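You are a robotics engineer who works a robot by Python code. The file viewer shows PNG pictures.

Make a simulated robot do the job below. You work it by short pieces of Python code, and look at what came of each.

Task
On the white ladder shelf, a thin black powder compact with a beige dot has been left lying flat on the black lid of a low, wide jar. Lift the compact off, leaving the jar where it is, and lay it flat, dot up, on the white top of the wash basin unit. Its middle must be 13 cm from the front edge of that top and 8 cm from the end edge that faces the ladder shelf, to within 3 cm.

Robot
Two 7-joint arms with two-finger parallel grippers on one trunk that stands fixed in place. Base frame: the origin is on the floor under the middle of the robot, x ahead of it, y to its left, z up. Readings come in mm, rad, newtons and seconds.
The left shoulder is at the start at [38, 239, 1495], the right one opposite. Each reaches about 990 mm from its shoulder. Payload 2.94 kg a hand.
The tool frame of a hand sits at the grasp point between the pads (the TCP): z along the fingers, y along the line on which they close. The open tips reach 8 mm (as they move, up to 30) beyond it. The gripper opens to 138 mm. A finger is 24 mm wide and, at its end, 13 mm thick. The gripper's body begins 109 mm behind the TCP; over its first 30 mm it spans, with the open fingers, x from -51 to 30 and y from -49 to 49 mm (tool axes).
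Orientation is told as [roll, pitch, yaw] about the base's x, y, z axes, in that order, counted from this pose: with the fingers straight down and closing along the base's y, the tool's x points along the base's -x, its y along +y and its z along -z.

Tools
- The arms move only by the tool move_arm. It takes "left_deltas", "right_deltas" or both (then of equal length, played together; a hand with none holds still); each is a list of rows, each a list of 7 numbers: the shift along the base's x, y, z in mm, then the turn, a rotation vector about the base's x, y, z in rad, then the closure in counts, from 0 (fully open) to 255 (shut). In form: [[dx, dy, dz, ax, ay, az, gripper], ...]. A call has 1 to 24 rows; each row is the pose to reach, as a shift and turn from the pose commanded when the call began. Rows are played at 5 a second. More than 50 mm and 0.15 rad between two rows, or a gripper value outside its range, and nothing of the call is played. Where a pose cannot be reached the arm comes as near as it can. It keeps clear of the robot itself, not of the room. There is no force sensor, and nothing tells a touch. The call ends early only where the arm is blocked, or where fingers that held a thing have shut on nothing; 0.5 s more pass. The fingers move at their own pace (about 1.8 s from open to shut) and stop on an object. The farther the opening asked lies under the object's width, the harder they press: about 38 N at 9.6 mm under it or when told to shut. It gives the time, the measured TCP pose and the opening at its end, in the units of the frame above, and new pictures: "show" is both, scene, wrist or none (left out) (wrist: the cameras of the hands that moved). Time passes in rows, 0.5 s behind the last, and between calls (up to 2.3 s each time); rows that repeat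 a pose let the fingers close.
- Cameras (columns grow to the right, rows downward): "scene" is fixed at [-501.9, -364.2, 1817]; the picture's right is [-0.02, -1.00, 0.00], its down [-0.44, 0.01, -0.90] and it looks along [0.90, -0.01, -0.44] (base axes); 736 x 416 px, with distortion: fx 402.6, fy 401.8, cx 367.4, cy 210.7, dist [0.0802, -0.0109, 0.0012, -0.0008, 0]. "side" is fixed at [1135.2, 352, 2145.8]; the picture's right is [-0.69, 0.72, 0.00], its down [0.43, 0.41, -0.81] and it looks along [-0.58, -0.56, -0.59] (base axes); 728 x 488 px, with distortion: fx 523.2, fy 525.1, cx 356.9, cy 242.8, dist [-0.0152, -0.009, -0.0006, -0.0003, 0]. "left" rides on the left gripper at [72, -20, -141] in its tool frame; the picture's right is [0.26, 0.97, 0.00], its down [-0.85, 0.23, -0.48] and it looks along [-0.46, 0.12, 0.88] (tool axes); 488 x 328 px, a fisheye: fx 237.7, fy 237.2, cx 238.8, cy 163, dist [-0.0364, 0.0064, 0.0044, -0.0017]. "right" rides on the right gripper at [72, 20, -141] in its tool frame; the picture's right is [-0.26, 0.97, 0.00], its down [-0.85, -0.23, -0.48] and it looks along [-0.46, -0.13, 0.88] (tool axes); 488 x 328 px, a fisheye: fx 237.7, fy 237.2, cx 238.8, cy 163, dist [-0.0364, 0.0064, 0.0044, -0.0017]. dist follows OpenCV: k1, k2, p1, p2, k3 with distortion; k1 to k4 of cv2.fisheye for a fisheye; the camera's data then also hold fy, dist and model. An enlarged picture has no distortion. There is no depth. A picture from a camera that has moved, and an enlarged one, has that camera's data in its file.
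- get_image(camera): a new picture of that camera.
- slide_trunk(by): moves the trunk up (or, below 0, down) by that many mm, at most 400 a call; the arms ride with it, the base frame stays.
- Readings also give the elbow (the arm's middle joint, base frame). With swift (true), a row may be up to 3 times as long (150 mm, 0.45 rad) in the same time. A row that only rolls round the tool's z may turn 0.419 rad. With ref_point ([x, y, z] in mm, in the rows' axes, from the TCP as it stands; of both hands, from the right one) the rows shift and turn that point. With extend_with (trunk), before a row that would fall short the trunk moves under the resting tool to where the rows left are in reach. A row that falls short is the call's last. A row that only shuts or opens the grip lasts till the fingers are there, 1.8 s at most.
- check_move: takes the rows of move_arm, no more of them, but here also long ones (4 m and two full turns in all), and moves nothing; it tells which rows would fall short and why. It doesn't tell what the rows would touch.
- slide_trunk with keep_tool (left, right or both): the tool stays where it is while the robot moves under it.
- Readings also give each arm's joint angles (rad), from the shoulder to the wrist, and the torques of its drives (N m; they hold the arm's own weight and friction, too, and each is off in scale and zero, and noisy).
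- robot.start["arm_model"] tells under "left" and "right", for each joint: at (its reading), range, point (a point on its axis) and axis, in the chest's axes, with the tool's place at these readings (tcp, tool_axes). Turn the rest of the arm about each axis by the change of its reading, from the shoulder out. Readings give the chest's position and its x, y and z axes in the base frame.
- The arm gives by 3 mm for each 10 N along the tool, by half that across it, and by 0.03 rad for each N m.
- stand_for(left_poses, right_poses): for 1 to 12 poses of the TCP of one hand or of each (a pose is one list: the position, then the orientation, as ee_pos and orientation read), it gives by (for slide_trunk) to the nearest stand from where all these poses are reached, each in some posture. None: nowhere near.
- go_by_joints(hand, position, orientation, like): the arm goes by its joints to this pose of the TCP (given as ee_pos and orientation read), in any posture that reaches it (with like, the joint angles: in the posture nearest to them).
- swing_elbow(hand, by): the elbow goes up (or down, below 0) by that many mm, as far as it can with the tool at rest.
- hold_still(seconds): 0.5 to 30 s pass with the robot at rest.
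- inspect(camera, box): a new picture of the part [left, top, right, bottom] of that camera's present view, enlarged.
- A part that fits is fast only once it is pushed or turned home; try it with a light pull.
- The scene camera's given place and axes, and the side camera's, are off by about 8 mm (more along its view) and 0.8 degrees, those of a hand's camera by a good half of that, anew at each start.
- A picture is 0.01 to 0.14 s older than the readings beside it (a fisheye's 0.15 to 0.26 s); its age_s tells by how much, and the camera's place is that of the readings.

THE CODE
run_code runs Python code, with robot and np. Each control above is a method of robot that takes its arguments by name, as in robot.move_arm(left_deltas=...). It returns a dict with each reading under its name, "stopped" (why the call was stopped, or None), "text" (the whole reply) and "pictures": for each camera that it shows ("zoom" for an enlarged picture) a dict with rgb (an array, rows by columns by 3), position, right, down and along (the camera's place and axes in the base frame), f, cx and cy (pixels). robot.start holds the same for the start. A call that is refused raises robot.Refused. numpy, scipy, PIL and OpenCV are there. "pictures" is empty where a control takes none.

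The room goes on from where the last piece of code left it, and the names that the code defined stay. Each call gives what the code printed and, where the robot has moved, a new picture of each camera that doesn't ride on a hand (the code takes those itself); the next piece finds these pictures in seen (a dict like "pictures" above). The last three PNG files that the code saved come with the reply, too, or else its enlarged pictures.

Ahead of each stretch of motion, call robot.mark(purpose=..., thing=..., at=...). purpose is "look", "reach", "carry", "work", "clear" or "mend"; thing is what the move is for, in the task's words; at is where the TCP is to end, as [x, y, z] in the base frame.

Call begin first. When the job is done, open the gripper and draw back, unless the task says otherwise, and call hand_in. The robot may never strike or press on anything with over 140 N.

Request:
begin()

```text
The code runs in /workdir/runs/start0.
clock: 0.0
left_ee_pos: [510.1, -30.7, 1641.5]
left_orientation: [0.0, -0.001, -0.001]
left_grip_width: 138.1
left_joint angles: [2.215, 0.552, -1.161, 1.129, 2.147, -2.011, 1.255]
left_joint torques: [29.27, 7.88, 6.59, -2.35, -0.66, -0.17, 0.13]
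left_elbow: [326.9, 230.6, 1736.1]
right_ee_pos: [37.8, -559.2, 1737.3]
right_orientation: [0.0, 0.0, 0.0]
right_grip_width: 138.1
right_joint angles: [2.628, 0.613, 0.909, 1.506, 0.393, 1.944, 0.84]
right_joint torques: [5.39, -7.86, -4.5, -7.75, 1.09, -0.07, -0.02]
right_elbow: [187.2, -274.4, 1840.7]
trunk travel left (down, up): [-632.0, 102.0]
chest position: [0.5, -1.1, 1461.4]
chest axes: [[1.0, 0.0, -0.0025], [0.0, 1.0, 0.0003], [0.0025, -0.0003, 1.0]]
at 0 s; pictures: scene, side
```

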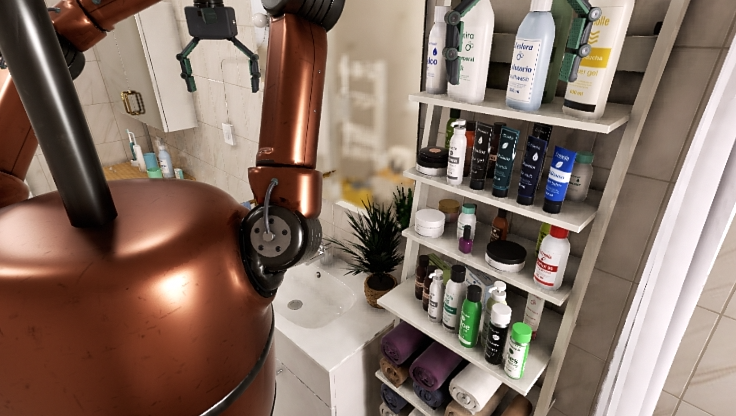

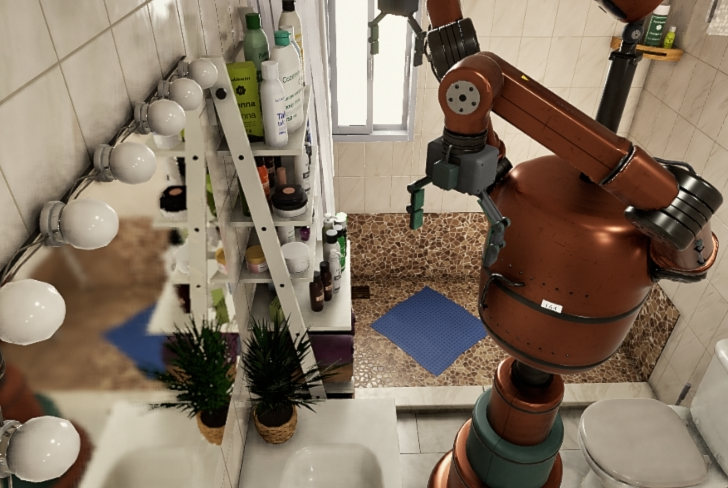

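```python
from PIL import Image
import cv2
print(robot.start.keys())
print(robot.start['arm_model'])
def save(p,name):
    Image.fromarray(np.asarray(p['rgb']).astype(np.uint8)).save(name)
z1=robot.inspect(camera='scene',box=[390,115,490,195])['pictures']['zoom']
z2=robot.inspect(camera='side',box=[240,155,340,235])['pictures']['zoom']
z3=robot.inspect(camera='scene',box=[250,200,450,416])['pictures']['zoom']
for z in (z1,z2,z3):
    print({k:(v if k!='rgb' else v.shape) for k,v in z.items()})
print({k:(v if k!='rgb' else v.shape) for k,v in robot.start['pictures']['scene'].items()})
```

```text
dict_keys(['stopped', 'text', 'clock', 'left_ee_pos', 'left_orientation', 'left_grip_width', 'left_joint angles', 'left_joint torques', 'left_elbow', 'right_ee_pos', 'right_orientation', 'right_grip_width', 'right_joint angles', 'right_joint torques', 'right_elbow', 'trunk travel left (down, up)', 'chest position', 'chest axes', 'pictures', 'arm_model'])
{'left': {'at': [2.21535, 0.55205, -1.16047, 1.12888, 2.1471, -2.0101, 1.25542], 'range': [[-1.15192, 2.96706], [-0.40143, 2.56563], [-2.56563, 2.56563], [0.03491, 2.51327], [-2.86234, 2.86234], [-2.00713, 2.00713], [-3.00197, 3.00197]], 'point': [[19.7, 175.3, 0.1], [37.2, 238.9, 33.5], [124.1, 246.4, 104.2], [325.2, 232.7, 274.7], [379.0, 152.7, 337.6], [507.0, -29.1, 437.9], [507.1, -29.2, 382.9]], 'axis': [[0.0001, -0.9554, -0.2953], [-0.6009, -0.236, 0.7636], [-0.774, -0.0665, -0.6297], [0.6306, -0.1702, -0.7572], [-0.2796, 0.8603, -0.4262], [-0.9507, -0.3101, -0.0024], [-0.0026, 0.0003, 1.0]], 'slides': [False, False, False, False, False, False, False], 'tcp': [507.7, -29.2, 180.9], 'tool_axes': [[-1.0, 0.0, -0.0026], [0.0, 1.0, -0.0003], [0.0026, -0.0003, -1.0]]}, 'right': {'at': [2.62899, 0.61191, 0.90914, 1.50657, 0.39218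, 1.94412, 0.83881], 'range': [[-1.15192, 2.96706], [-0.40143, 2.56563], [-2.56563, 2.56563], [0.03491, 2.51327], [-2.86234, 2.86234], [-2.00713, 2.00713], [-3.00197, 3.00197]], 'point': [[19.7, -174.6, 0.2], [30.4, -236.4, 39.3], [82.8, -241.8, 138.5], [184.3, -276.2, 379.7], [131.5, -352.9, 447.3], [33.8, -559.3, 533.1], [33.9, -559.4, 478.1]], 'axis': [[-0.0001, -0.9553, 0.2958], [0.8716, -0.145, -0.4683], [0.4665, -0.0479, 0.8832], [0.5951, -0.7217, -0.3535], [-0.623, -0.6922, 0.3642], [0.7439, -0.6682, 0.0026], [0.0022, -0.0014, -1.0]], 'slides': [False, False, False, False, False, False, False], 'tcp': [34.4, -559.7, 276.1], 'tool_axes': [[-1.0, -0.0002, -0.0022], [-0.0002, 1.0, -0.0014], [0.0022, -0.0014, -1.0]]}}
{'position': array([-501.9, -364.2, 1817. ]), 'right': array([-0.0152, -0.9999,  0.    ]), 'down': array([-0.4419,  0.0067, -0.897 ]), 'along': array([ 0.8969, -0.0136, -0.442 ]), 'f': 2098.6, 'cx': -8.2, 'cy': 497.7, 'age_s': 0.066, 'rgb': (416, 736, 3)}
{'position': array([1135.2,  352. , 2145.8]), 'right': array([-0.6925,  0.7214,  0.    ]), 'down': array([ 0.4258,  0.4088, -0.8072]), 'along': array([-0.5823, -0.559 , -0.5902]), 'f': 3182.7, 'cx': 771.0, 'cy': 532.3, 'age_s': 0.101, 'rgb': (485, 728, 3)}
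{'position': array([-501.9, -364.2, 1817. ]), 'right': array([-0.0152, -0.9999,  0.    ]), 'down': array([-0.4419,  0.0067, -0.897 ]), 'along': array([ 0.8969, -0.0136, -0.442 ]), 'f': 789.4, 'cx': 401.4, 'cy': 20.9, 'age_s': 0.066, 'rgb': (416, 736, 3)}
{'position': array([-501.9, -364.2, 1817. ]), 'right': array([-0.0152, -0.9999,  0.    ]), 'down': array([-0.4419,  0.0067, -0.897 ]), 'along': array([ 0.8969, -0.0136, -0.442 ]), 'f': 402.6, 'cx': 367.4, 'cy': 210.7, 'fy': 401.8, 'dist': array([ 0.0802, -0.0109,  0.0012, -0.0008,  0.    ]), 'model': 'radial', 'age_s': 0.066, 'rgb': (416, 736, 3)}
at 0 s; pictures: 002_zoom.png, 003_zoom.png, 004_zoom.png
```

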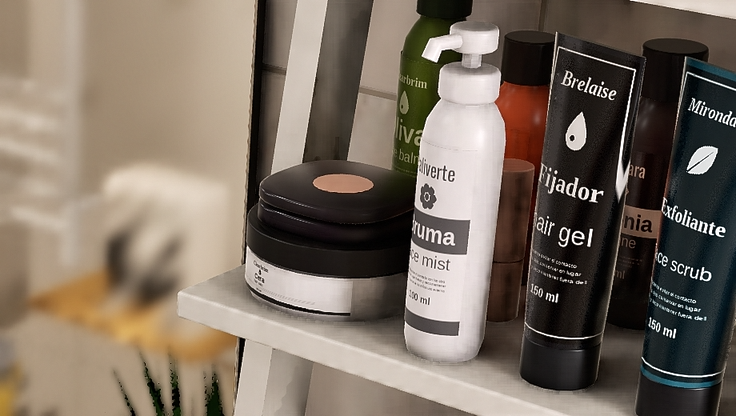

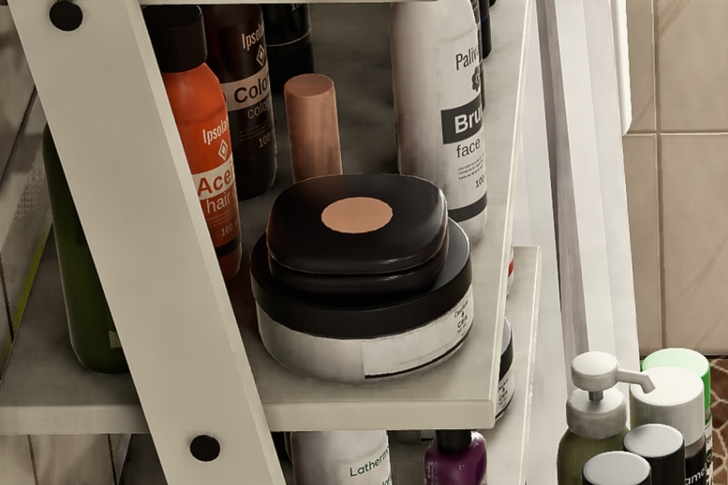

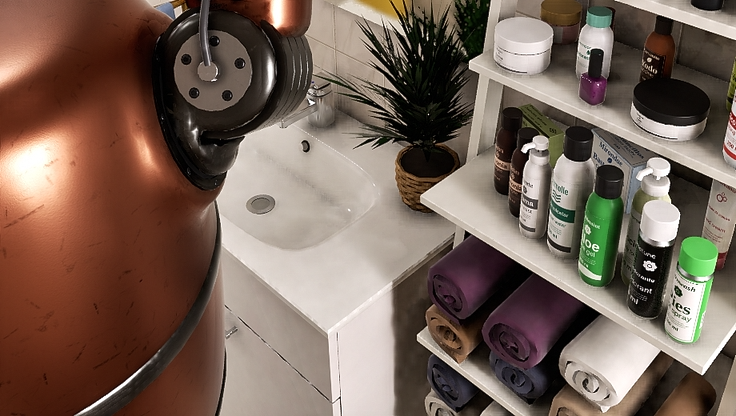

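```python
def ray(p,u,v):
    if 'dist' in p and p.get('model')=='radial':
        K=np.array([[p['f'],0,p['cx']],[0,p['fy'],p['cy']],[0,0,1]])
        x,y=cv2.undistortPoints(np.array([[[u,v]]],float),K,np.array(p['dist']))[0,0]
    elif 'dist' in p:
        K=np.array([[p['f'],0,p['cx']],[0,p['fy'],p['cy']],[0,0,1]])
        x,y=cv2.fisheye.undistortPoints(np.array([[[u,v]]],float),K,np.array(p['dist']))[0,0]
    else:
        x=(u-p['cx'])/p['f'];y=(v-p['cy'])/p['f']
    d=p['along']+x*p['right']+y*p['down']
    return np.array(p['position'],float),d/np.linalg.norm(d)
def tri(*obs):
    A=np.zeros((3,3));b=np.zeros(3);rs=[]
    for p,u,v in obs:
        o,d=ray(p,u,v);M=np.eye(3)-np.outer(d,d);A+=M;b+=M@o;rs.append((o,M))
    X=np.linalg.solve(A,b)
    return X.round(1),[round(float(np.linalg.norm(M@(X-o))),1) for o,M in rs]
def onz(p,u,v,z):
    o,d=ray(p,u,v);return (o+d*(z-o[2])/d[2]).round(1)
def proj(p,X):
    X=np.atleast_2d(np.array(X,float))-p['position']
    c=np.stack([X@p['right'],X@p['down'],X@p['along']],1)
    if 'dist' in p:
        K=np.array([[p['f'],0,p['cx']],[0,p['fy'],p['cy']],[0,0,1]])
        if p.get('model')=='radial':
            return cv2.projectPoints(c,np.zeros(3),np.zeros(3),K,np.array(p['dist']))[0][:,0]
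        return cv2.fisheye.projectPoints(c[None],np.zeros(3),np.zeros(3),K,np.array(p['dist']))[0][0]
    return np.stack([p['cx']+p['f']*c[:,0]/c[:,2],p['cy']+p['f']*c[:,1]/c[:,2]],1)
print('dot',tri((z1,343,183),(z2,357,214)))
print('shelf corner top',tri((z1,179,292),(z2,494,401)))
print('lipstick top',tri((z1,511,165),(z2,309,85)))
z4=robot.inspect(camera='side',box=[230,340,450,488])['pictures']['zoom']
z5=robot.inspect(camera='side',box=[190,60,400,340])['pictures']['zoom']
z6=robot.inspect(camera='scene',box=[370,60,650,250])['pictures']['zoom']
```

```text
dot (array([ 454.2, -539.2, 1503.3]), [9.7, 9.7])
shelf corner top (array([ 455. , -462.5, 1448.7]), [10.1, 10.1])
lipstick top (array([ 418.7, -609. , 1522.3]), [9.9, 9.9])
at 0 s; pictures: 005_zoom.png, 006_zoom.png, 007_zoom.png
```

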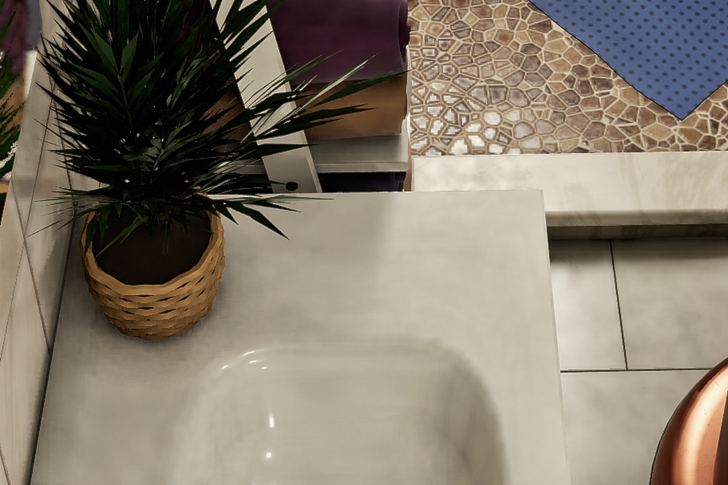

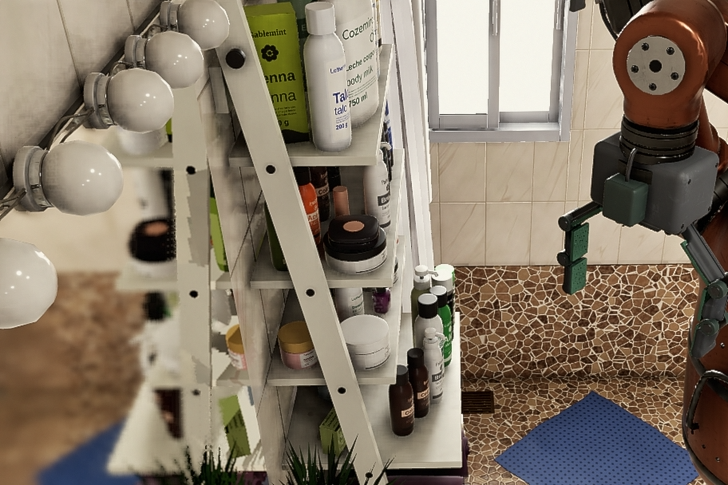

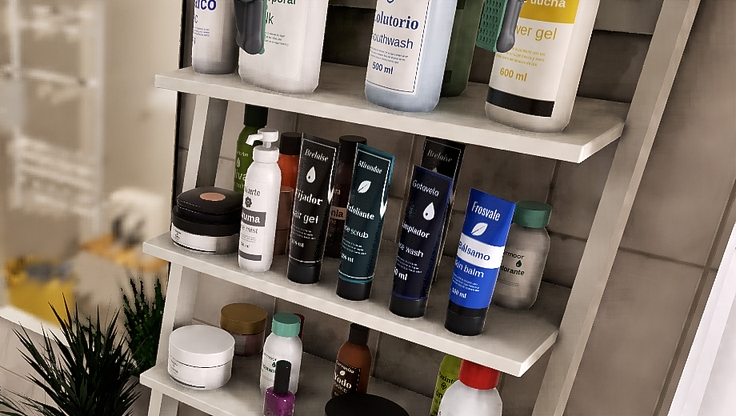

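```python
L0=robot.get_image(camera='left')['pictures']['left']
R0=robot.get_image(camera='right')['pictures']['right']
S0=robot.start['pictures']['scene'];D0=robot.start['pictures']['side']
def big(p,name,s=2):
    im=Image.fromarray(np.asarray(p['rgb']).astype(np.uint8));im.resize((im.width*s,im.height*s),Image.LANCZOS).save(name)
big(L0,'L0.png');big(R0,'R0.png')
for z in (L0,R0):print({k:(v if k!='rgb' else v.shape) for k,v in z.items()})
```

```text
{'position': array([ 438.5,  -50.8, 1781.5]), 'right': array([-0.2613,  0.9653,  0.0022]), 'down': array([0.8501, 0.2291, 0.4742]), 'along': array([ 0.4573,  0.1257, -0.8804]), 'f': 237.7, 'cx': 238.8, 'cy': 163.0, 'fy': 237.2, 'dist': array([-0.0364,  0.0064,  0.0044, -0.0017]), 'model': 'fisheye', 'age_s': 0.193, 'rgb': (328, 488, 3)}
{'position': array([ -35.9, -541.9, 1877.7]), 'right': array([ 0.2624,  0.9649, -0.001 ]), 'down': array([ 0.8492, -0.2304,  0.4752]), 'along': array([ 0.4584, -0.1255, -0.8799]), 'f': 237.7, 'cx': 238.8, 'cy': 163.0, 'fy': 237.2, 'dist': array([-0.0364,  0.0064,  0.0044, -0.0017]), 'model': 'fisheye', 'age_s': 0.166, 'rgb': (328, 488, 3)}
at 0 s; pictures: L0.png, R0.png
```

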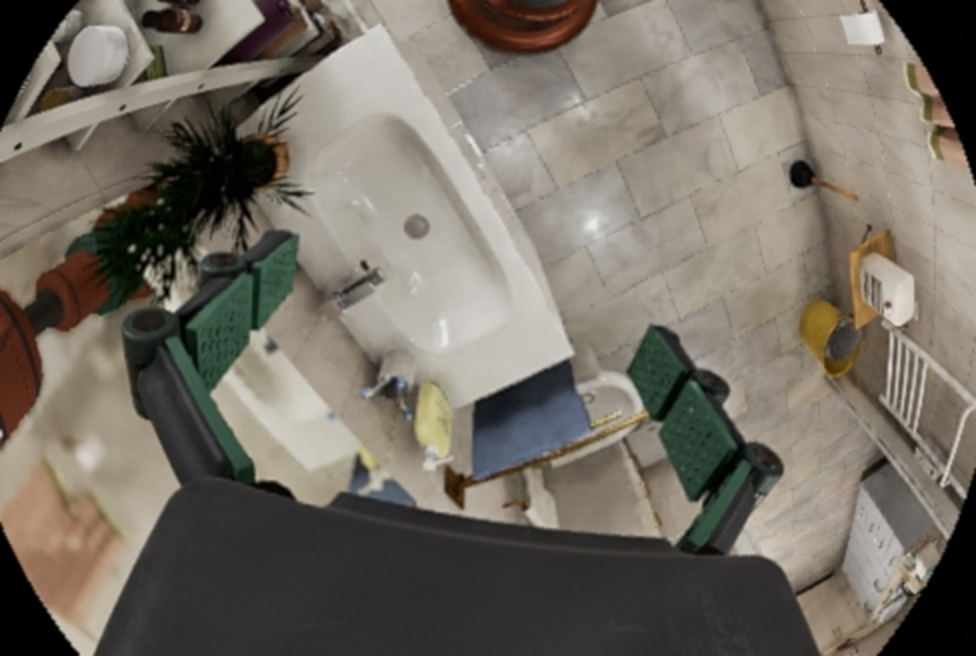

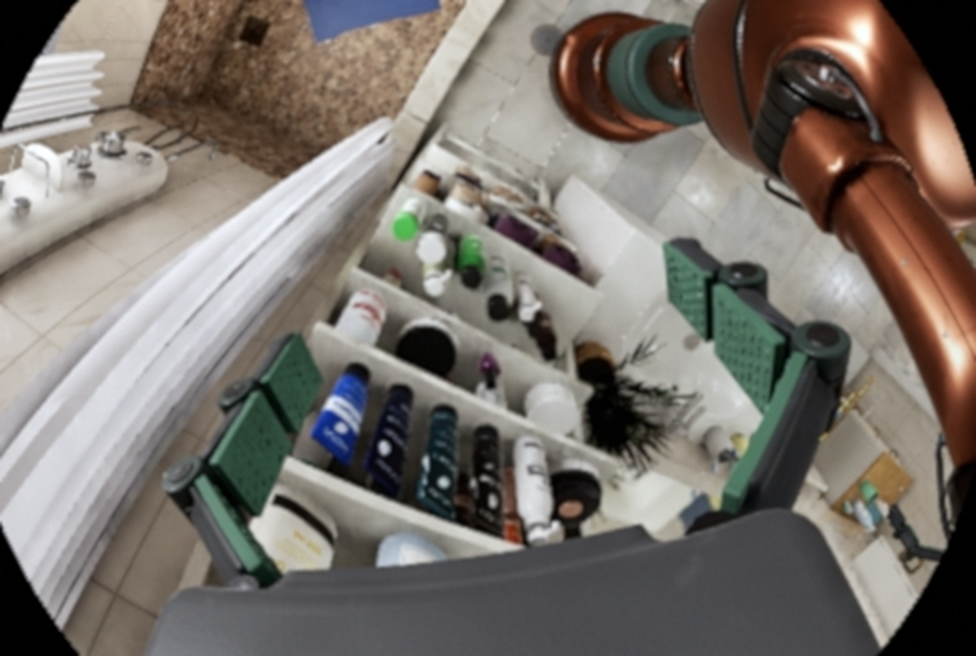

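```python
zr1=robot.inspect(camera='right',box=[240,190,340,280])['pictures']['zoom']
zr2=robot.inspect(camera='right',box=[230,60,380,200])['pictures']['zoom']
zl1=robot.inspect(camera='left',box=[100,0,310,215])['pictures']['zoom']
for z in (zr1,zr2,zl1):print({k:(v if k!='rgb' else v.shape) for k,v in z.items()})
```

```text
{'position': array([ -35.9, -541.9, 1877.7]), 'right': array([ 0.2624,  0.9649, -0.001 ]), 'down': array([ 0.8492, -0.2304,  0.4752]), 'along': array([ 0.4584, -0.1255, -0.8799]), 'f': 969.4, 'cx': -5.1, 'cy': -97.0, 'age_s': 0.166, 'rgb': (488, 488, 3)}
{'position': array([ -35.9, -541.9, 1877.7]), 'right': array([ 0.2624,  0.9649, -0.001 ]), 'down': array([ 0.8492, -0.2304,  0.4752]), 'along': array([ 0.4584, -0.1255, -0.8799]), 'f': 617.2, 'cx': 24.5, 'cy': 357.0, 'age_s': 0.166, 'rgb': (488, 488, 3)}
{'position': array([ 438.5,  -50.8, 1781.5]), 'right': array([-0.2613,  0.9653,  0.0022]), 'down': array([0.8501, 0.2291, 0.4742]), 'along': array([ 0.4573,  0.1257, -0.8804]), 'f': 385.0, 'cx': 335.4, 'cy': 388.7, 'age_s': 0.193, 'rgb': (488, 488, 3)}
at 0 s; pictures: 010_zoom.png, 011_zoom.png, 012_zoom.png
```

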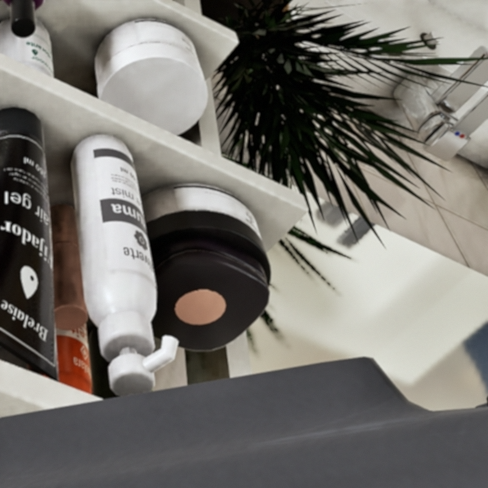

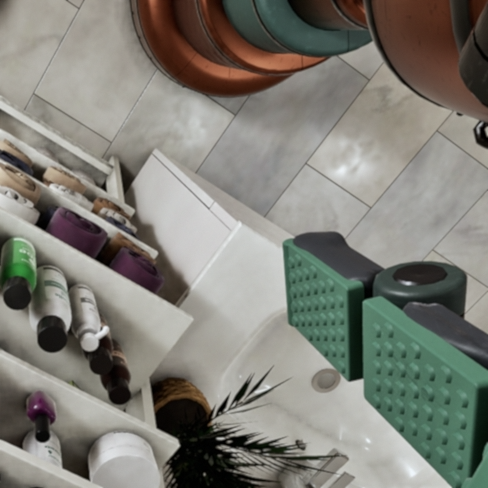

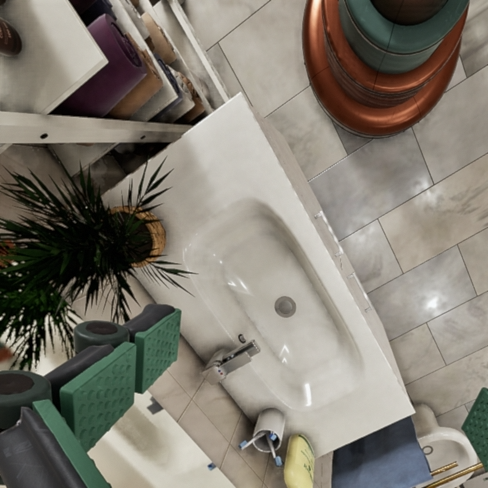

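```python
print('basin corner',tri((z3,328,332),(z4,541,190),(zr2,240,223),(zl1,241,93)))
print('drain',tri((z3,260,204),(zr2,325,380),(zl1,285,306)))
print('dot',tri((z1,343,183),(z2,357,214),(zr1,200,307)))
print('sh4',tri((z3,421,197),(zr2,193,319),(zl1,107,61)))
print('sh3',tri((z3,470,62),(zr1,238,41),(z5,396,379)))
base={'scene':S0,'side':D0,'left':L0,'right':R0}
def zoomat(cam,X,half,ref=None):
    p=ref if ref is not None else base[cam]
    u,v=proj(p,X)[0]
    H,W=p['rgb'].shape[:2]
    b=[max(0,u-half),max(0,v-half),min(W,u+half),min(H,v+half)]
    return robot.inspect(camera=cam,box=[int(round(t)) for t in b])['pictures']['zoom']
from PIL import ImageDraw
def sheet(ps,name,cols=2):
    w=max(p['rgb'].shape[1] for p in ps);h=max(p['rgb'].shape[0] for p in ps)
    rows=(len(ps)+cols-1)//cols
    im=Image.new('RGB',(w*cols,h*rows))
    for i,p in enumerate(ps):
        im.paste(Image.fromarray(p['rgb'].astype(np.uint8)),((i%cols)*w,(i//cols)*h))
    im.save(name);print(name,w,h)
Xc=tri((z3,328,332),(z4,541,190),(zr2,240,223),(zl1,241,93))[0]
bc=[zoomat(c,Xc,30) for c in ('scene','side','left','right')]
sheet(bc,'bc.png')
X4=tri((z3,421,197),(zr2,193,319),(zl1,107,61))[0]
s4=[zoomat(c,X4,30) for c in ('scene','side','left','right')]
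sheet(s4,'s4.png')
```

```text
basin corner (array([ 348.2, -262.2,  861.3]), [15.3, 14.8, 10.4, 6.9])
drain (array([ 753.4, -105.4,  784.4]), [8.6, 10.7, 4.2])
dot (array([ 450.2, -544.9, 1500.3]), [11.4, 10.7, 7.5])
sh4 (array([ 380.6, -403.8, 1095.3]), [9.2, 8.3, 9.3])
sh3 (array([ 456.3, -471.5, 1265.7]), [13.2, 8.6, 13.2])
bc.png 736 488
s4.png 736 488
at 0 s; pictures: bc.png, s4.png
```

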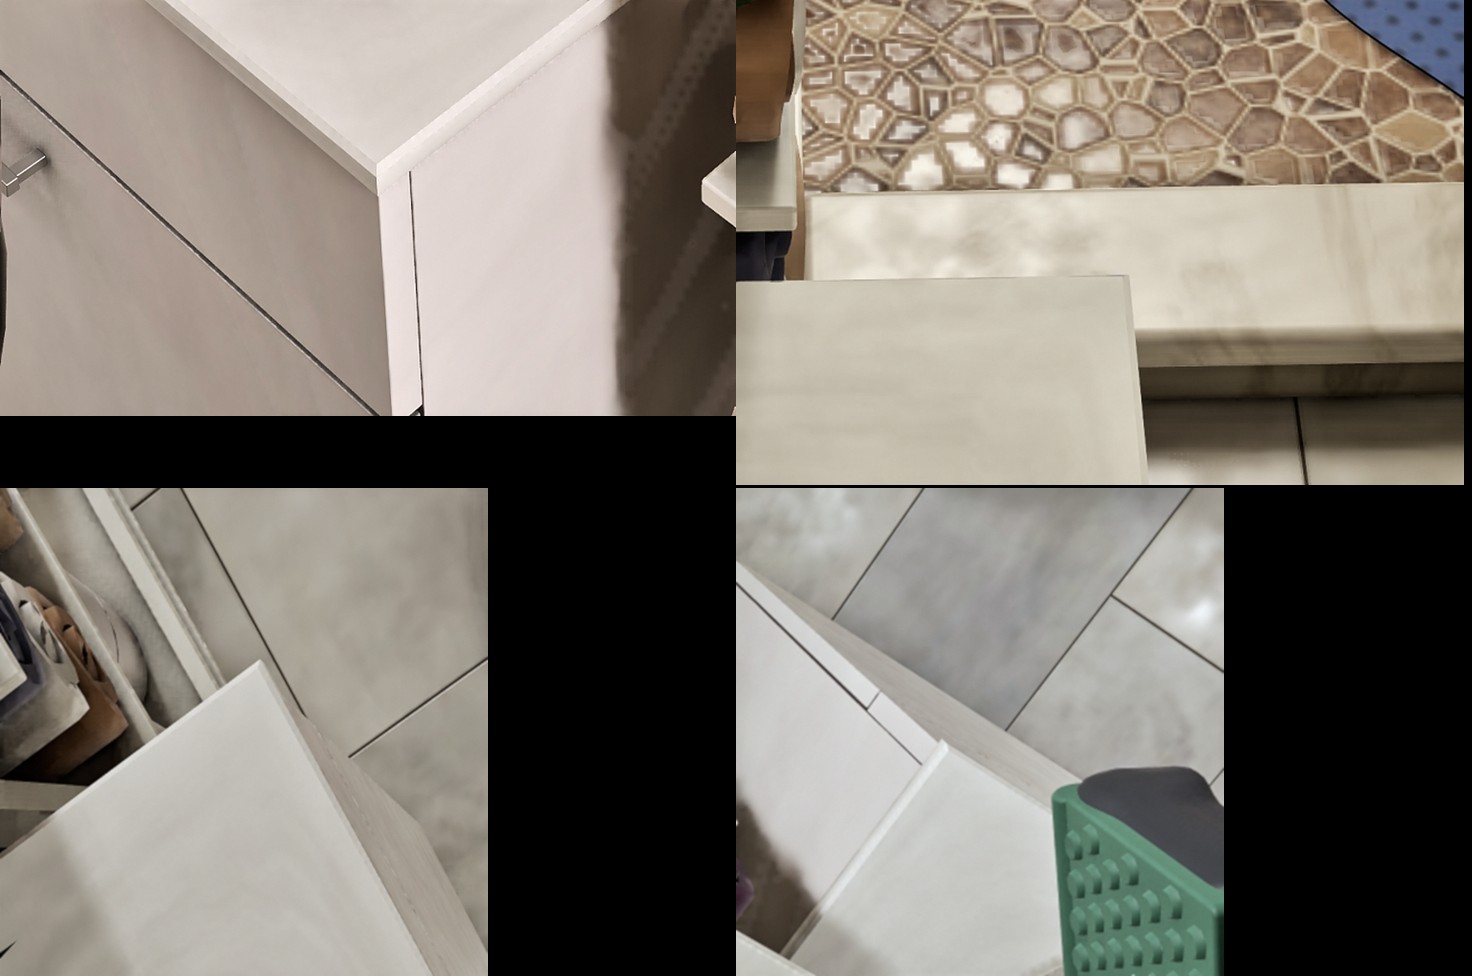

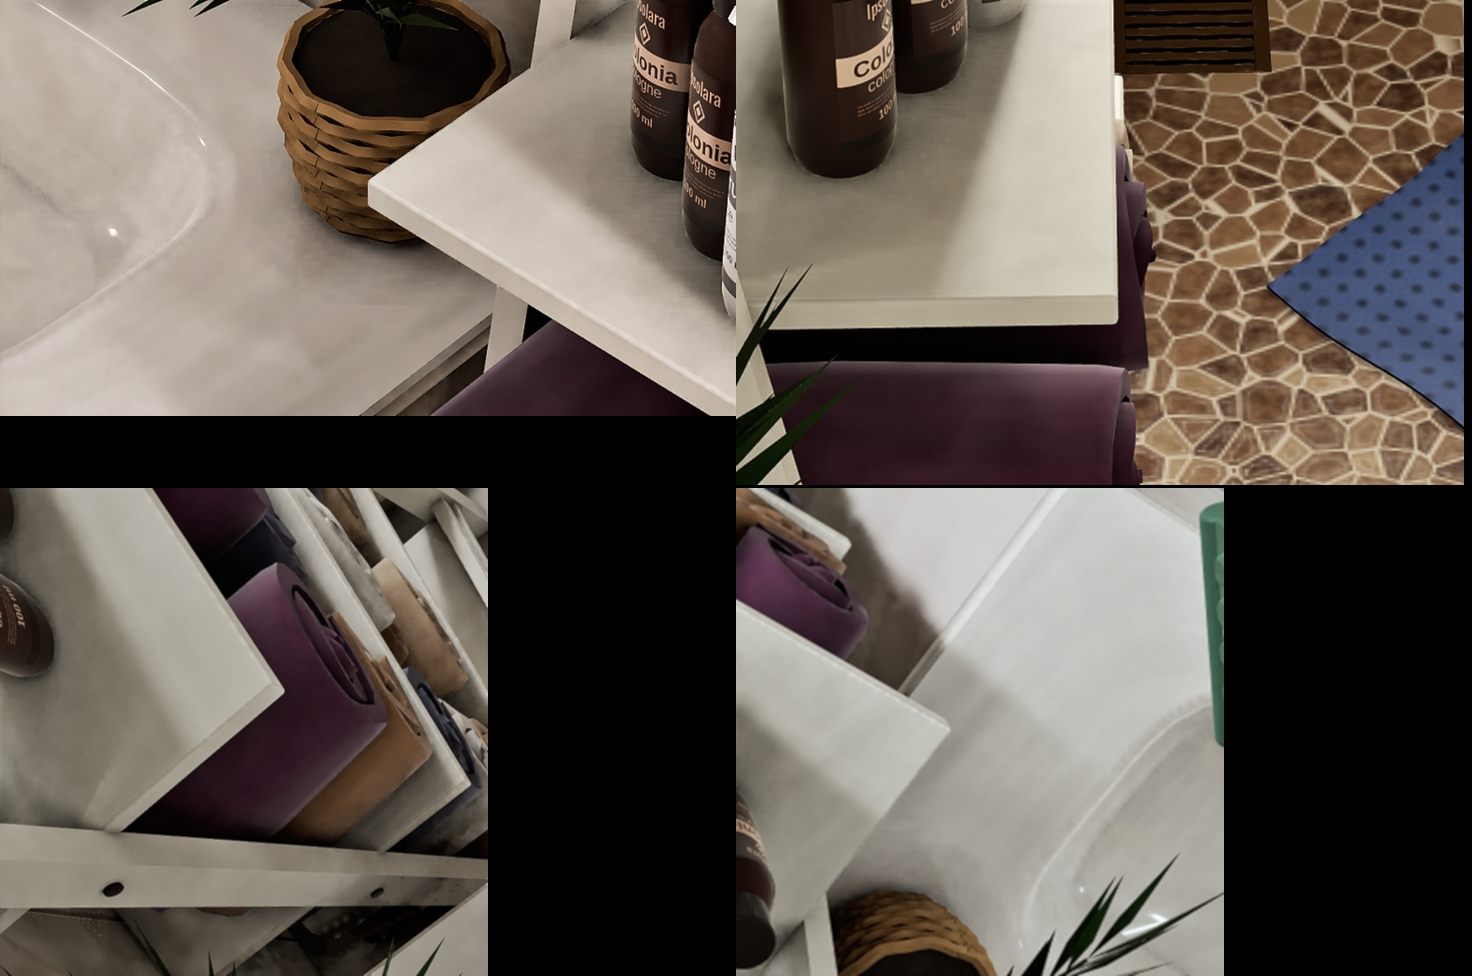

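```python
Lp=np.array(robot.start['left_ee_pos']);Rp=np.array(robot.start['right_ee_pos'])
fg=[robot.inspect(camera='scene',box=[165,35,275,100])['pictures']['zoom'],
    robot.inspect(camera='side',box=[395,175,525,275])['pictures']['zoom'],
    robot.inspect(camera='scene',box=[435,0,610,95])['pictures']['zoom'],
    robot.inspect(camera='side',box=[350,0,450,75])['pictures']['zoom']]
for p,P in zip(fg,(Lp,Lp,Rp,Rp)):
    pts=[P+np.array([sx*12,sy*69,-8]) for sy in(-1,1) for sx in(-1,1)]
    print(proj(p,pts).round(0).tolist())
sheet(fg,'fg.png')
fh=[robot.inspect(camera='right',box=[95,150,185,260])['pictures']['zoom'],
    robot.inspect(camera='right',box=[320,105,430,215])['pictures']['zoom'],
    robot.inspect(camera='left',box=[60,100,165,205])['pictures']['zoom'],
    robot.inspect(camera='left',box=[300,150,400,260])['pictures']['zoom']]
for p,P in zip(fh,(Rp,Rp,Lp,Lp)):
    pts=[P+np.array([sx*12,sy*69,-8]) for sy in(-1,1) for sx in(-1,1)]
    print(proj(p,pts).round(0).tolist())
sheet(fh,'fh.png')
```

```text
[[552.0, 382.0], [567.0, 370.0], [183.0, 383.0], [206.0, 371.0]]
[[179.0, 212.0], [137.0, 239.0], [506.0, 371.0], [466.0, 403.0]]
[[580.0, 372.0], [544.0, 359.0], [113.0, 374.0], [96.0, 360.0]]
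[[228.0, 307.0], [190.0, 319.0], [482.0, 375.0], [445.0, 388.0]]
fg.png 736 485
[[330.0, 62.0], [379.0, 157.0], [1029.0, -113.0], [1037.0, 4.0]]
[[-487.0, 262.0], [-449.0, 335.0], [50.0, 128.0], [56.0, 217.0]]
[[420.0, 142.0], [412.0, 242.0], [1020.0, 292.0], [976.0, 373.0]]
[[-526.0, -96.0], [-534.0, 12.0], [117.0, 65.0], [70.0, 152.0]]
fh.png 488 488
at 0 s; pictures: fg.png, fh.png
```

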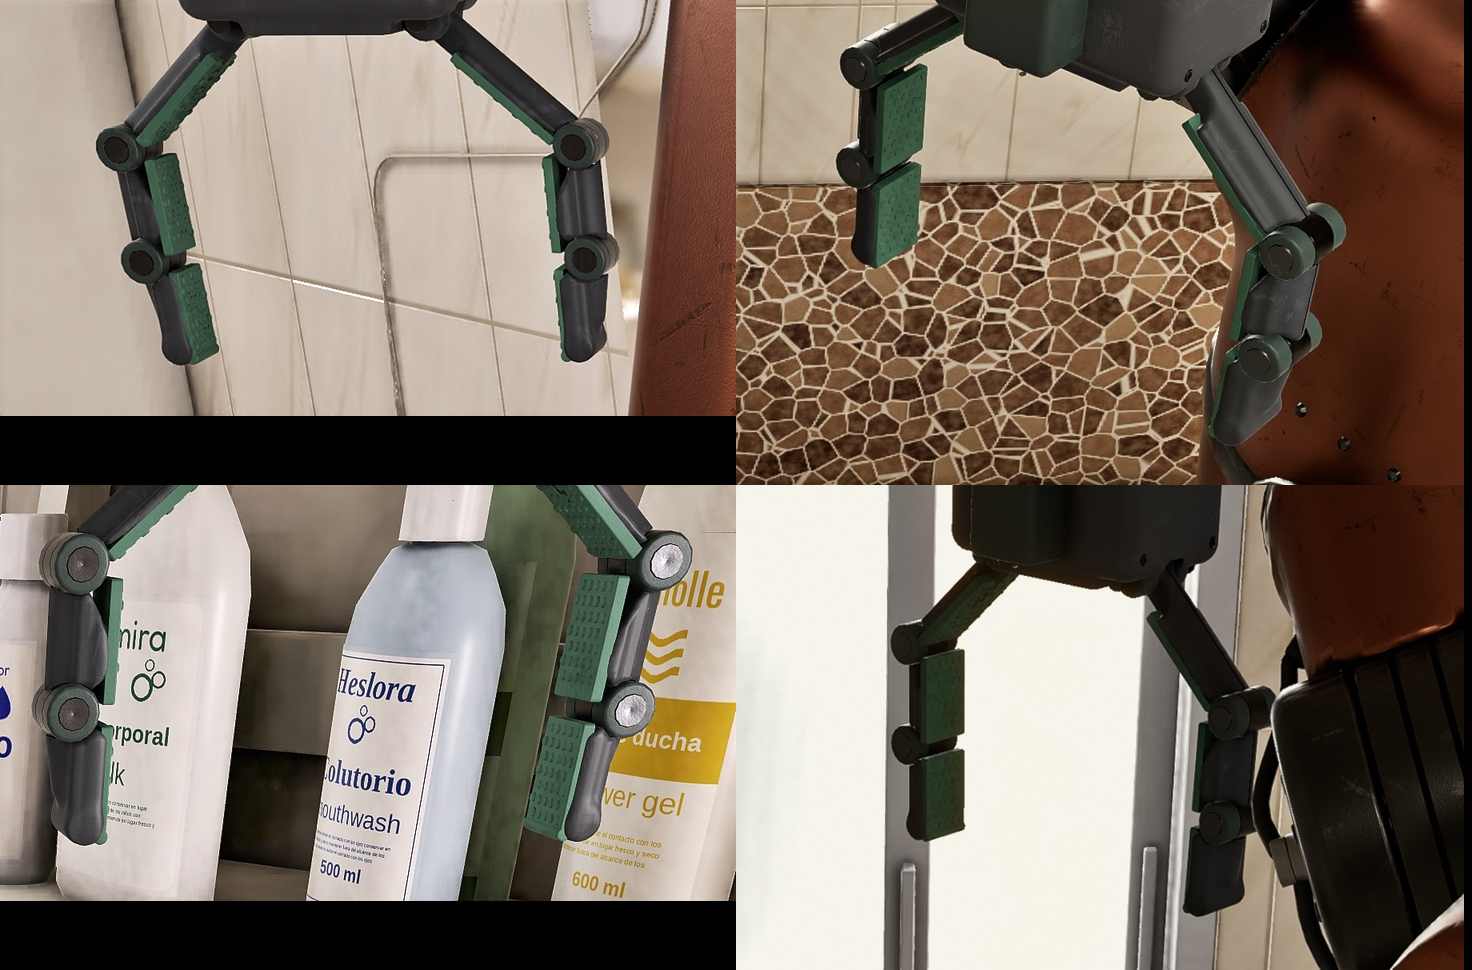

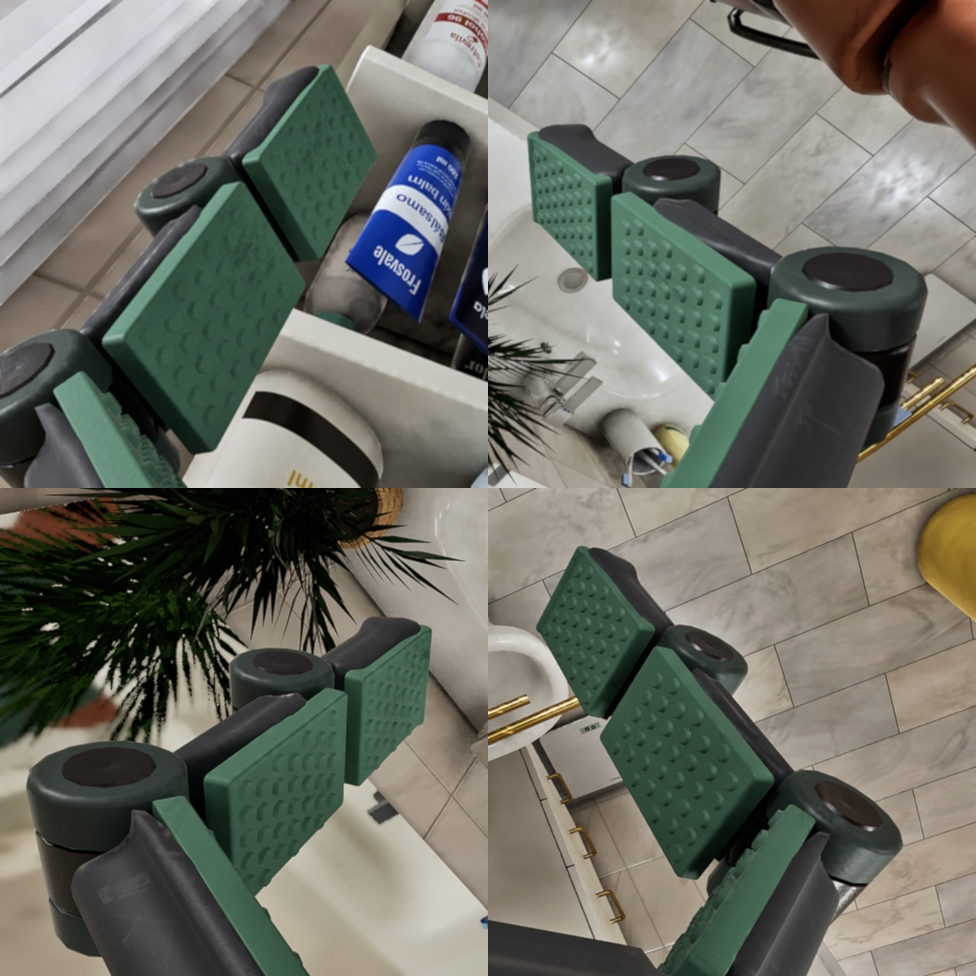

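```python
from scipy.optimize import least_squares
from scipy.spatial.transform import Rotation as Rot
R_ref=np.diag([-1.,1,-1])
def toolR(o): return Rot.from_euler('xyz',o).as_matrix()@R_ref
def oriOf(R): return Rot.from_matrix(R@R_ref.T).as_euler('xyz')
RL0=toolR(robot.start['left_orientation']);RR0=toolR(robot.start['right_orientation'])
def tag(p,cam,R=None):
    p['cam']=cam;p['Rt']=np.eye(3) if R is None else R;return p
for p in (S0,z1,z3,z6,bc[0],s4[0],fg[0],fg[2]):tag(p,'scene')
for p in (D0,z2,z4,z5,bc[1],s4[1],fg[1],fg[3]):tag(p,'side')
for p in (L0,zl1,bc[2],s4[2],fh[2],fh[3]):tag(p,'left',RL0)
for p in (R0,zr1,zr2,bc[3],s4[3],fh[0],fh[1]):tag(p,'right',RR0)
cams=['scene','side','left','right']
corr={c:np.zeros(6) for c in cams}
def C(p,cr=None):
    c=(cr or corr)[p['cam']];q=dict(p)
    dR=Rot.from_rotvec(p['Rt']@c[3:]).as_matrix()
    q['position']=p['position']+p['Rt']@c[:3]
    for k in('right','down','along'):q[k]=dR@p[k]
    return q
tips=[(fg[0],'L',-1,-1,562,361),(fg[0],'L',1,-1,197,364),(fg[0],'L',1,1,218,352),
(fg[1],'L',-1,-1,181,243),(fg[1],'L',-1,1,142,268),(fg[1],'L',1,1,473,434),
(fg[2],'R',-1,-1,558,357),(fg[2],'R',-1,1,524,343),(fg[2],'R',1,-1,106,358),
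(fg[3],'R',-1,-1,228,344),(fg[3],'R',-1,1,191,355),(fg[3],'R',1,1,448,425),
(fh[0],'R',-1,-1,330,65),(fh[0],'R',-1,1,378,157),(fh[1],'R',1,-1,40,135),(fh[1],'R',1,1,45,221),
(fh[2],'L',-1,-1,432,139),(fh[2],'L',-1,1,423,234),(fh[3],'L',1,-1,93,58),(fh[3],'L',1,1,48,141)]
pts={'bc':[(bc[0],379,163),(bc[1],391,276),(bc[2],260,172),(bc[3],210,260)],
's4':[(s4[0],370,180),(s4[1],380,296),(s4[2],274,196),(s4[3],214,241)],
'dot':[(z1,343,183),(z2,357,214),(zr1,200,307)],
's2':[(z1,179,292),(z2,494,401),(zr1,308,210)],
'lip':[(z1,511,165),(z2,309,85)],
'drain':[(z3,260,204),(zr2,325,380),(zl1,285,306)],
's3':[(z3,470,62),(zr1,238,41)]}
def solveBA():
    names=list(pts)
    x0=np.concatenate([np.zeros(24),[12,69,8],*[tri(*pts[n])[0] for n in names]])
    def rr(q,X,u,v):
        o,d=ray(q,u,v);e=X-o;r=np.linalg.norm(e);e=e-d*(e@d)
        s=np.hypot(0.5,1.2*r/q['f'])
        return e/s
    def f(x):
        cr={c:x[6*i:6*i+6] for i,c in enumerate(cams)};r=[]
        for c in cams:
            k=1 if c in('scene','side') else .55
            r+=list(cr[c][:3]/(6*k));r+=list(cr[c][3:]/(0.01*k))
        a,b,c_=x[24:27];r+=[(a-12)/1,(b-69)/1,(c_-8)/1]
        for p,h,sy,sx,u,v in tips:
            X=(Lp if h=='L' else Rp)+np.array([sx*a,sy*b,-c_]);r+=list(rr(C(p,cr),X,u,v)/1.3)
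        for i,n in enumerate(names):
            for p,u,v in pts[n]:r+=list(rr(C(p,cr),x[27+3*i:30+3*i],u,v))
        return np.array(r)
    s=least_squares(f,x0,x_scale=np.concatenate([np.tile([1,1,1,.001,.001,.001],4),np.ones(len(x0)-24)]))
    for i,c in enumerate(cams):corr[c]=s.x[6*i:6*i+6];print(c,corr[c][:3].round(1),np.degrees(corr[c][3:]).round(2))
    print(s.x[24:27],s.cost)
    for n in names:print(n,tri(*[(C(p),u,v) for p,u,v in pts[n]]))
solveBA()
```

```text
scene [-15.7   2.5   3. ] [ 0.18  0.52 -0.18]
side [-5.7 -2.7 -1.3] [-0.57  0.16  0.  ]
left [ 3.   0.1 -7.6] [-0.09 -0.16 -0.32]
right [ 1.8  0.5 -1.6] [-0.25  0.   -0.32]
[11.8146006  68.93794364  8.88938103] 16.381451114376507
bc (array([ 340.2, -263.8,  864.6]), [0.5, 0.6, 0.5, 0.3])
s4 (array([ 377.3, -403.4, 1089.8]), [0.2, 0.7, 0.7, 0.3])
dot (array([ 442.2, -546.4, 1502.3]), [0.3, 0.1, 0.3])
s2 (array([ 442.3, -469.5, 1447.5]), [0.2, 0.5, 0.4])
lip (array([ 407.4, -616.2, 1522. ]), [0.1, 0.1])
drain (array([761.1, -96.2, 761.3]), [3.7, 0.6, 3.4])
s3 (array([ 447.1, -473.6, 1268. ]), [0.7, 0.7])
at 0 s; pictures: none, as the robot has not moved
```

```python
zb=864.6
print('basin front edge',onz(C(zl1),241,93,zb),onz(C(zl1),414,412,zb),onz(C(bc[0]),175,0,zb),onz(C(z4),565,484,zb))
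print('basin end edge',onz(C(zl1),192,127,zb),onz(C(zl1),102,195,zb),onz(C(z4),322,193,zb),onz(C(bc[0]),590,0,zb))
print('far end',onz(C(zl1),316,457,zb))
zs=1447.5
print('shelf2 front',onz(C(z6),143,243,zs),onz(C(z6),521,364,zs),onz(C(z6),558,330,zs))
print('shelf2 end',onz(C(z2),0,405,zs),onz(C(z2),494,401,zs))
print('top shelf corner',tri((C(z6),155,76),(C(z5),376,152)))
za=tag(robot.inspect(camera='scene',box=[408,138,468,182])['pictures']['zoom'],'scene')
zb_=tag(robot.inspect(camera='side',box=[262,175,318,225])['pictures']['zoom'],'side')
zc=tag(robot.inspect(camera='right',box=[260,220,315,275])['pictures']['zoom'],'right',RR0)
def crop(p,box,name,s):
    im=Image.fromarray(p['rgb'].astype(np.uint8)).crop(box);im.resize((im.width*s,im.height*s),Image.LANCZOS).save(name)
for p in (za,zb_,zc):print(p['f'])
```

```text
basin front edge [ 341.7 -262.7  864.6] [931.7 319.9 864.6] [ 433.1 -167.7  864.6] [539.5 -69.3 864.6]
basin end edge [ 421.9 -348.4  864.6] [ 595.8 -522.5  864.6] [ 480.9 -405.4  864.6] [ 429.2 -351.4  864.6]
far end [1160.3   91.8  864.6]
shelf2 front [ 440.7 -469.3 1447.5] [ 145.2 -767.3 1447.5] [ 208.8 -832.6 1447.5]
shelf2 end [ 579.8 -610.  1447.5] [ 442.4 -468.8 1447.5]
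top shelf corner (array([ 447.1, -477.4, 1637.6]), [2.9, 2.9])
3807.3
5095.5
1666.1
at 0 s; pictures: 029_zoom.png, 030_zoom.png, 031_zoom.png
```

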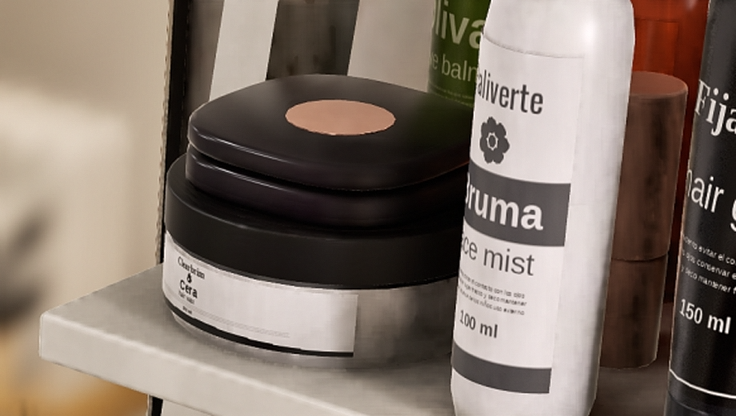

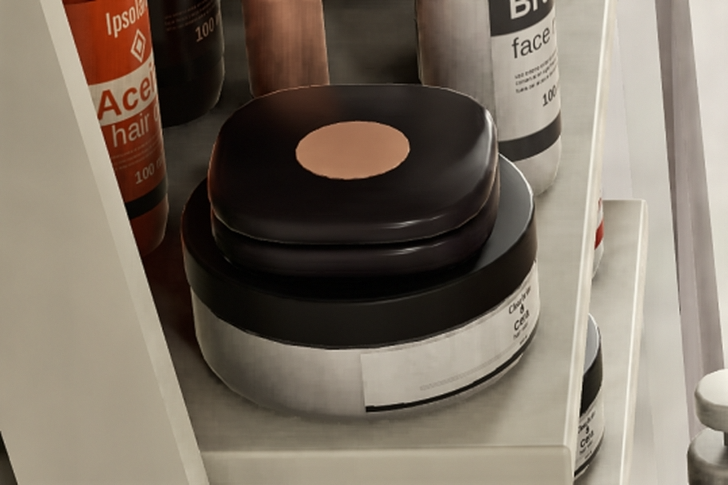

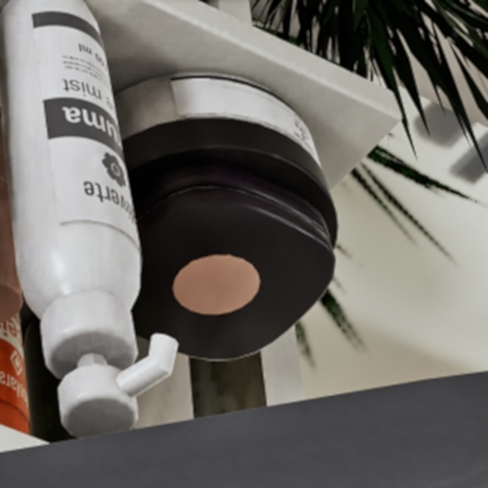

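```python
th=np.radians(44.7)
U=np.array([np.cos(th),np.sin(th),0]);Wd=np.array([np.sin(th),-np.cos(th),0]);Z=np.array([0,0,1.])
dot=tri((C(za),340,117),(C(zb_),353,150),(C(zc),217,285));print(dot);dot=dot[0]
O=np.array([dot[0],dot[1],0])
def rm(X): X=np.array(X)-O;return np.array([X@U,X@Wd,X@Z]).T.round(1)
def bs(u,w,z): return O+u*U+w*Wd+z*Z
seam=[(za,189,144),(za,200,155),(za,230,167),(za,280,181),(za,330,190),(za,370,191),(za,420,182),(za,465,166),
(zb_,210,205),(zb_,222,226),(zb_,250,238),(zb_,300,244),(zb_,360,245),(zb_,420,239),(zb_,460,227),(zb_,485,205),(zb_,496,175),
(zc,142,216),(zc,170,196),(zc,200,185),(zc,230,187),(zc,270,201),(zc,305,223),(zc,328,244)]
lidlow=[(za,166,232),(za,190,253),(za,240,274),(za,300,285),(za,360,289),(za,420,285),(za,455,278),
(zb_,190,287),(zb_,220,318),(zb_,280,342),(zb_,350,349),(zb_,420,339),(zb_,480,315),(zb_,520,284),(zb_,536,255),
(zc,131,136),(zc,175,121),(zc,215,118),(zc,260,127),(zc,300,148),(zc,322,171)]
def oz(p,u,v,z):
    o,d=ray(C(p),u,v);X=o+d*(z-o[2])/d[2]-O;return np.array([X@U,X@Wd])
def fs(x):
    cu,cw,z,a,b,n,ang=x;r=[]
    for p,u,v in seam:
        q=oz(p,u,v,z)-[cu,cw];c,s=np.cos(ang),np.sin(ang);q=np.array([c*q[0]+s*q[1],-s*q[0]+c*q[1]])
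        r.append(((abs(q[0]/a)**n+abs(q[1]/b)**n)**(1/n)-1)*a)
    return r+[cu/.7,cw/.7]
s=least_squares(fs,[0,0,1493,36,36,3,0]);print(s.x.round(2),np.degrees(s.x[-1]),np.round(s.fun,1));cfit=s.x
def fl(x): return [np.linalg.norm(oz(p,u,v,x[2])-x[:2])-x[3] for p,u,v in lidlow]
s=least_squares(fl,[0,0,1470,45]);print(s.x.round(2),np.round(s.fun,1));jfit=s.x
def circ(cu,cw,z,r): return [bs(cu+r*np.cos(t),cw+r*np.sin(t),z) for t in np.linspace(0,2*np.pi,80)]
def sup(z,k=1):
    cu,cw,_,a,b,n,ang=cfit;o=[]
    for t in np.linspace(0,2*np.pi,120):
        r=(abs(np.cos(t)/a)**n+abs(np.sin(t)/b)**n)**(-1/n)*k
        o.append(bs(cu+r*np.cos(t+ang),cw+r*np.sin(t+ang),z))
    return o
def over(p,curves):
    im=Image.fromarray(p['rgb'].astype(np.uint8));im=im.point(lambda v:int(255*(v/255)**0.6));d=ImageDraw.Draw(im)
    for cv,col in curves:
        for q in proj(C(p),cv):d.ellipse([q[0]-.7,q[1]-.7,q[0]+.7,q[1]+.7],fill=col)
    return {'rgb':np.array(im)}
cv=[(sup(cfit[2]),'red'),(circ(*jfit),'lime'),(circ(jfit[0],jfit[1],jfit[2]+12,jfit[3]),'cyan')]
sheet([over(p,cv) for p in (za,zb_,zc)],'ov.png')
print('pump top',rm(tri((C(z1),474,27),(C(zc),99,412))[0]))
print('nozzle',rm(tri((C(z1),430,55),(C(zc),165,340))[0]))
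print('lip',rm([407.4,-616.2,1522]),'corner',rm([442.3,-469.5,1447.5]),'bc',rm([340.2,-263.8,864.6]),'s4',rm([377.3,-403.4,1089.8]))
```

```text
(array([ 442.6, -546.1, 1502.2]), [0.1, 0.0, 0.1])
[-1.90000e-01  2.10000e-01  1.49508e+03  3.44600e+01  3.54100e+01
  2.97000e+00  2.00000e-02] 1.421845458285625 [ 0.6  0.8  0.7  0.2 -0.3 -0.4 -0.3  0.2  0.   0.2 -0.  -0.1  0.1 -0.5
 -0.1  0.1  0.4  0.4  0.2  0.4 -0.2 -0.4 -1.7 -0.2 -0.3  0.3]
[-5.4000e-01  5.5000e-01  1.4707e+03  4.4090e+01] [ 1.1  0.1  0.2 -0.2  0.2  0.4  0.6  0.1 -0.4 -0.3  0.2 -0.1 -0.5 -0.1
  0.6 -0.2 -0.2 -0.5 -1.1 -0.6  0.8]
ov.png 736 488
pump top [ -82.   -30.4 1596.9]
nozzle [ -76.2  -53.9 1588.4]
lip [ -74.3   25.1 1522. ] corner [  53.7  -54.7 1447.5] bc [ 125.8 -272.7  864.6] s4 [  54.  -147.4 1089.8]
at 0 s; pictures: ov.png
```

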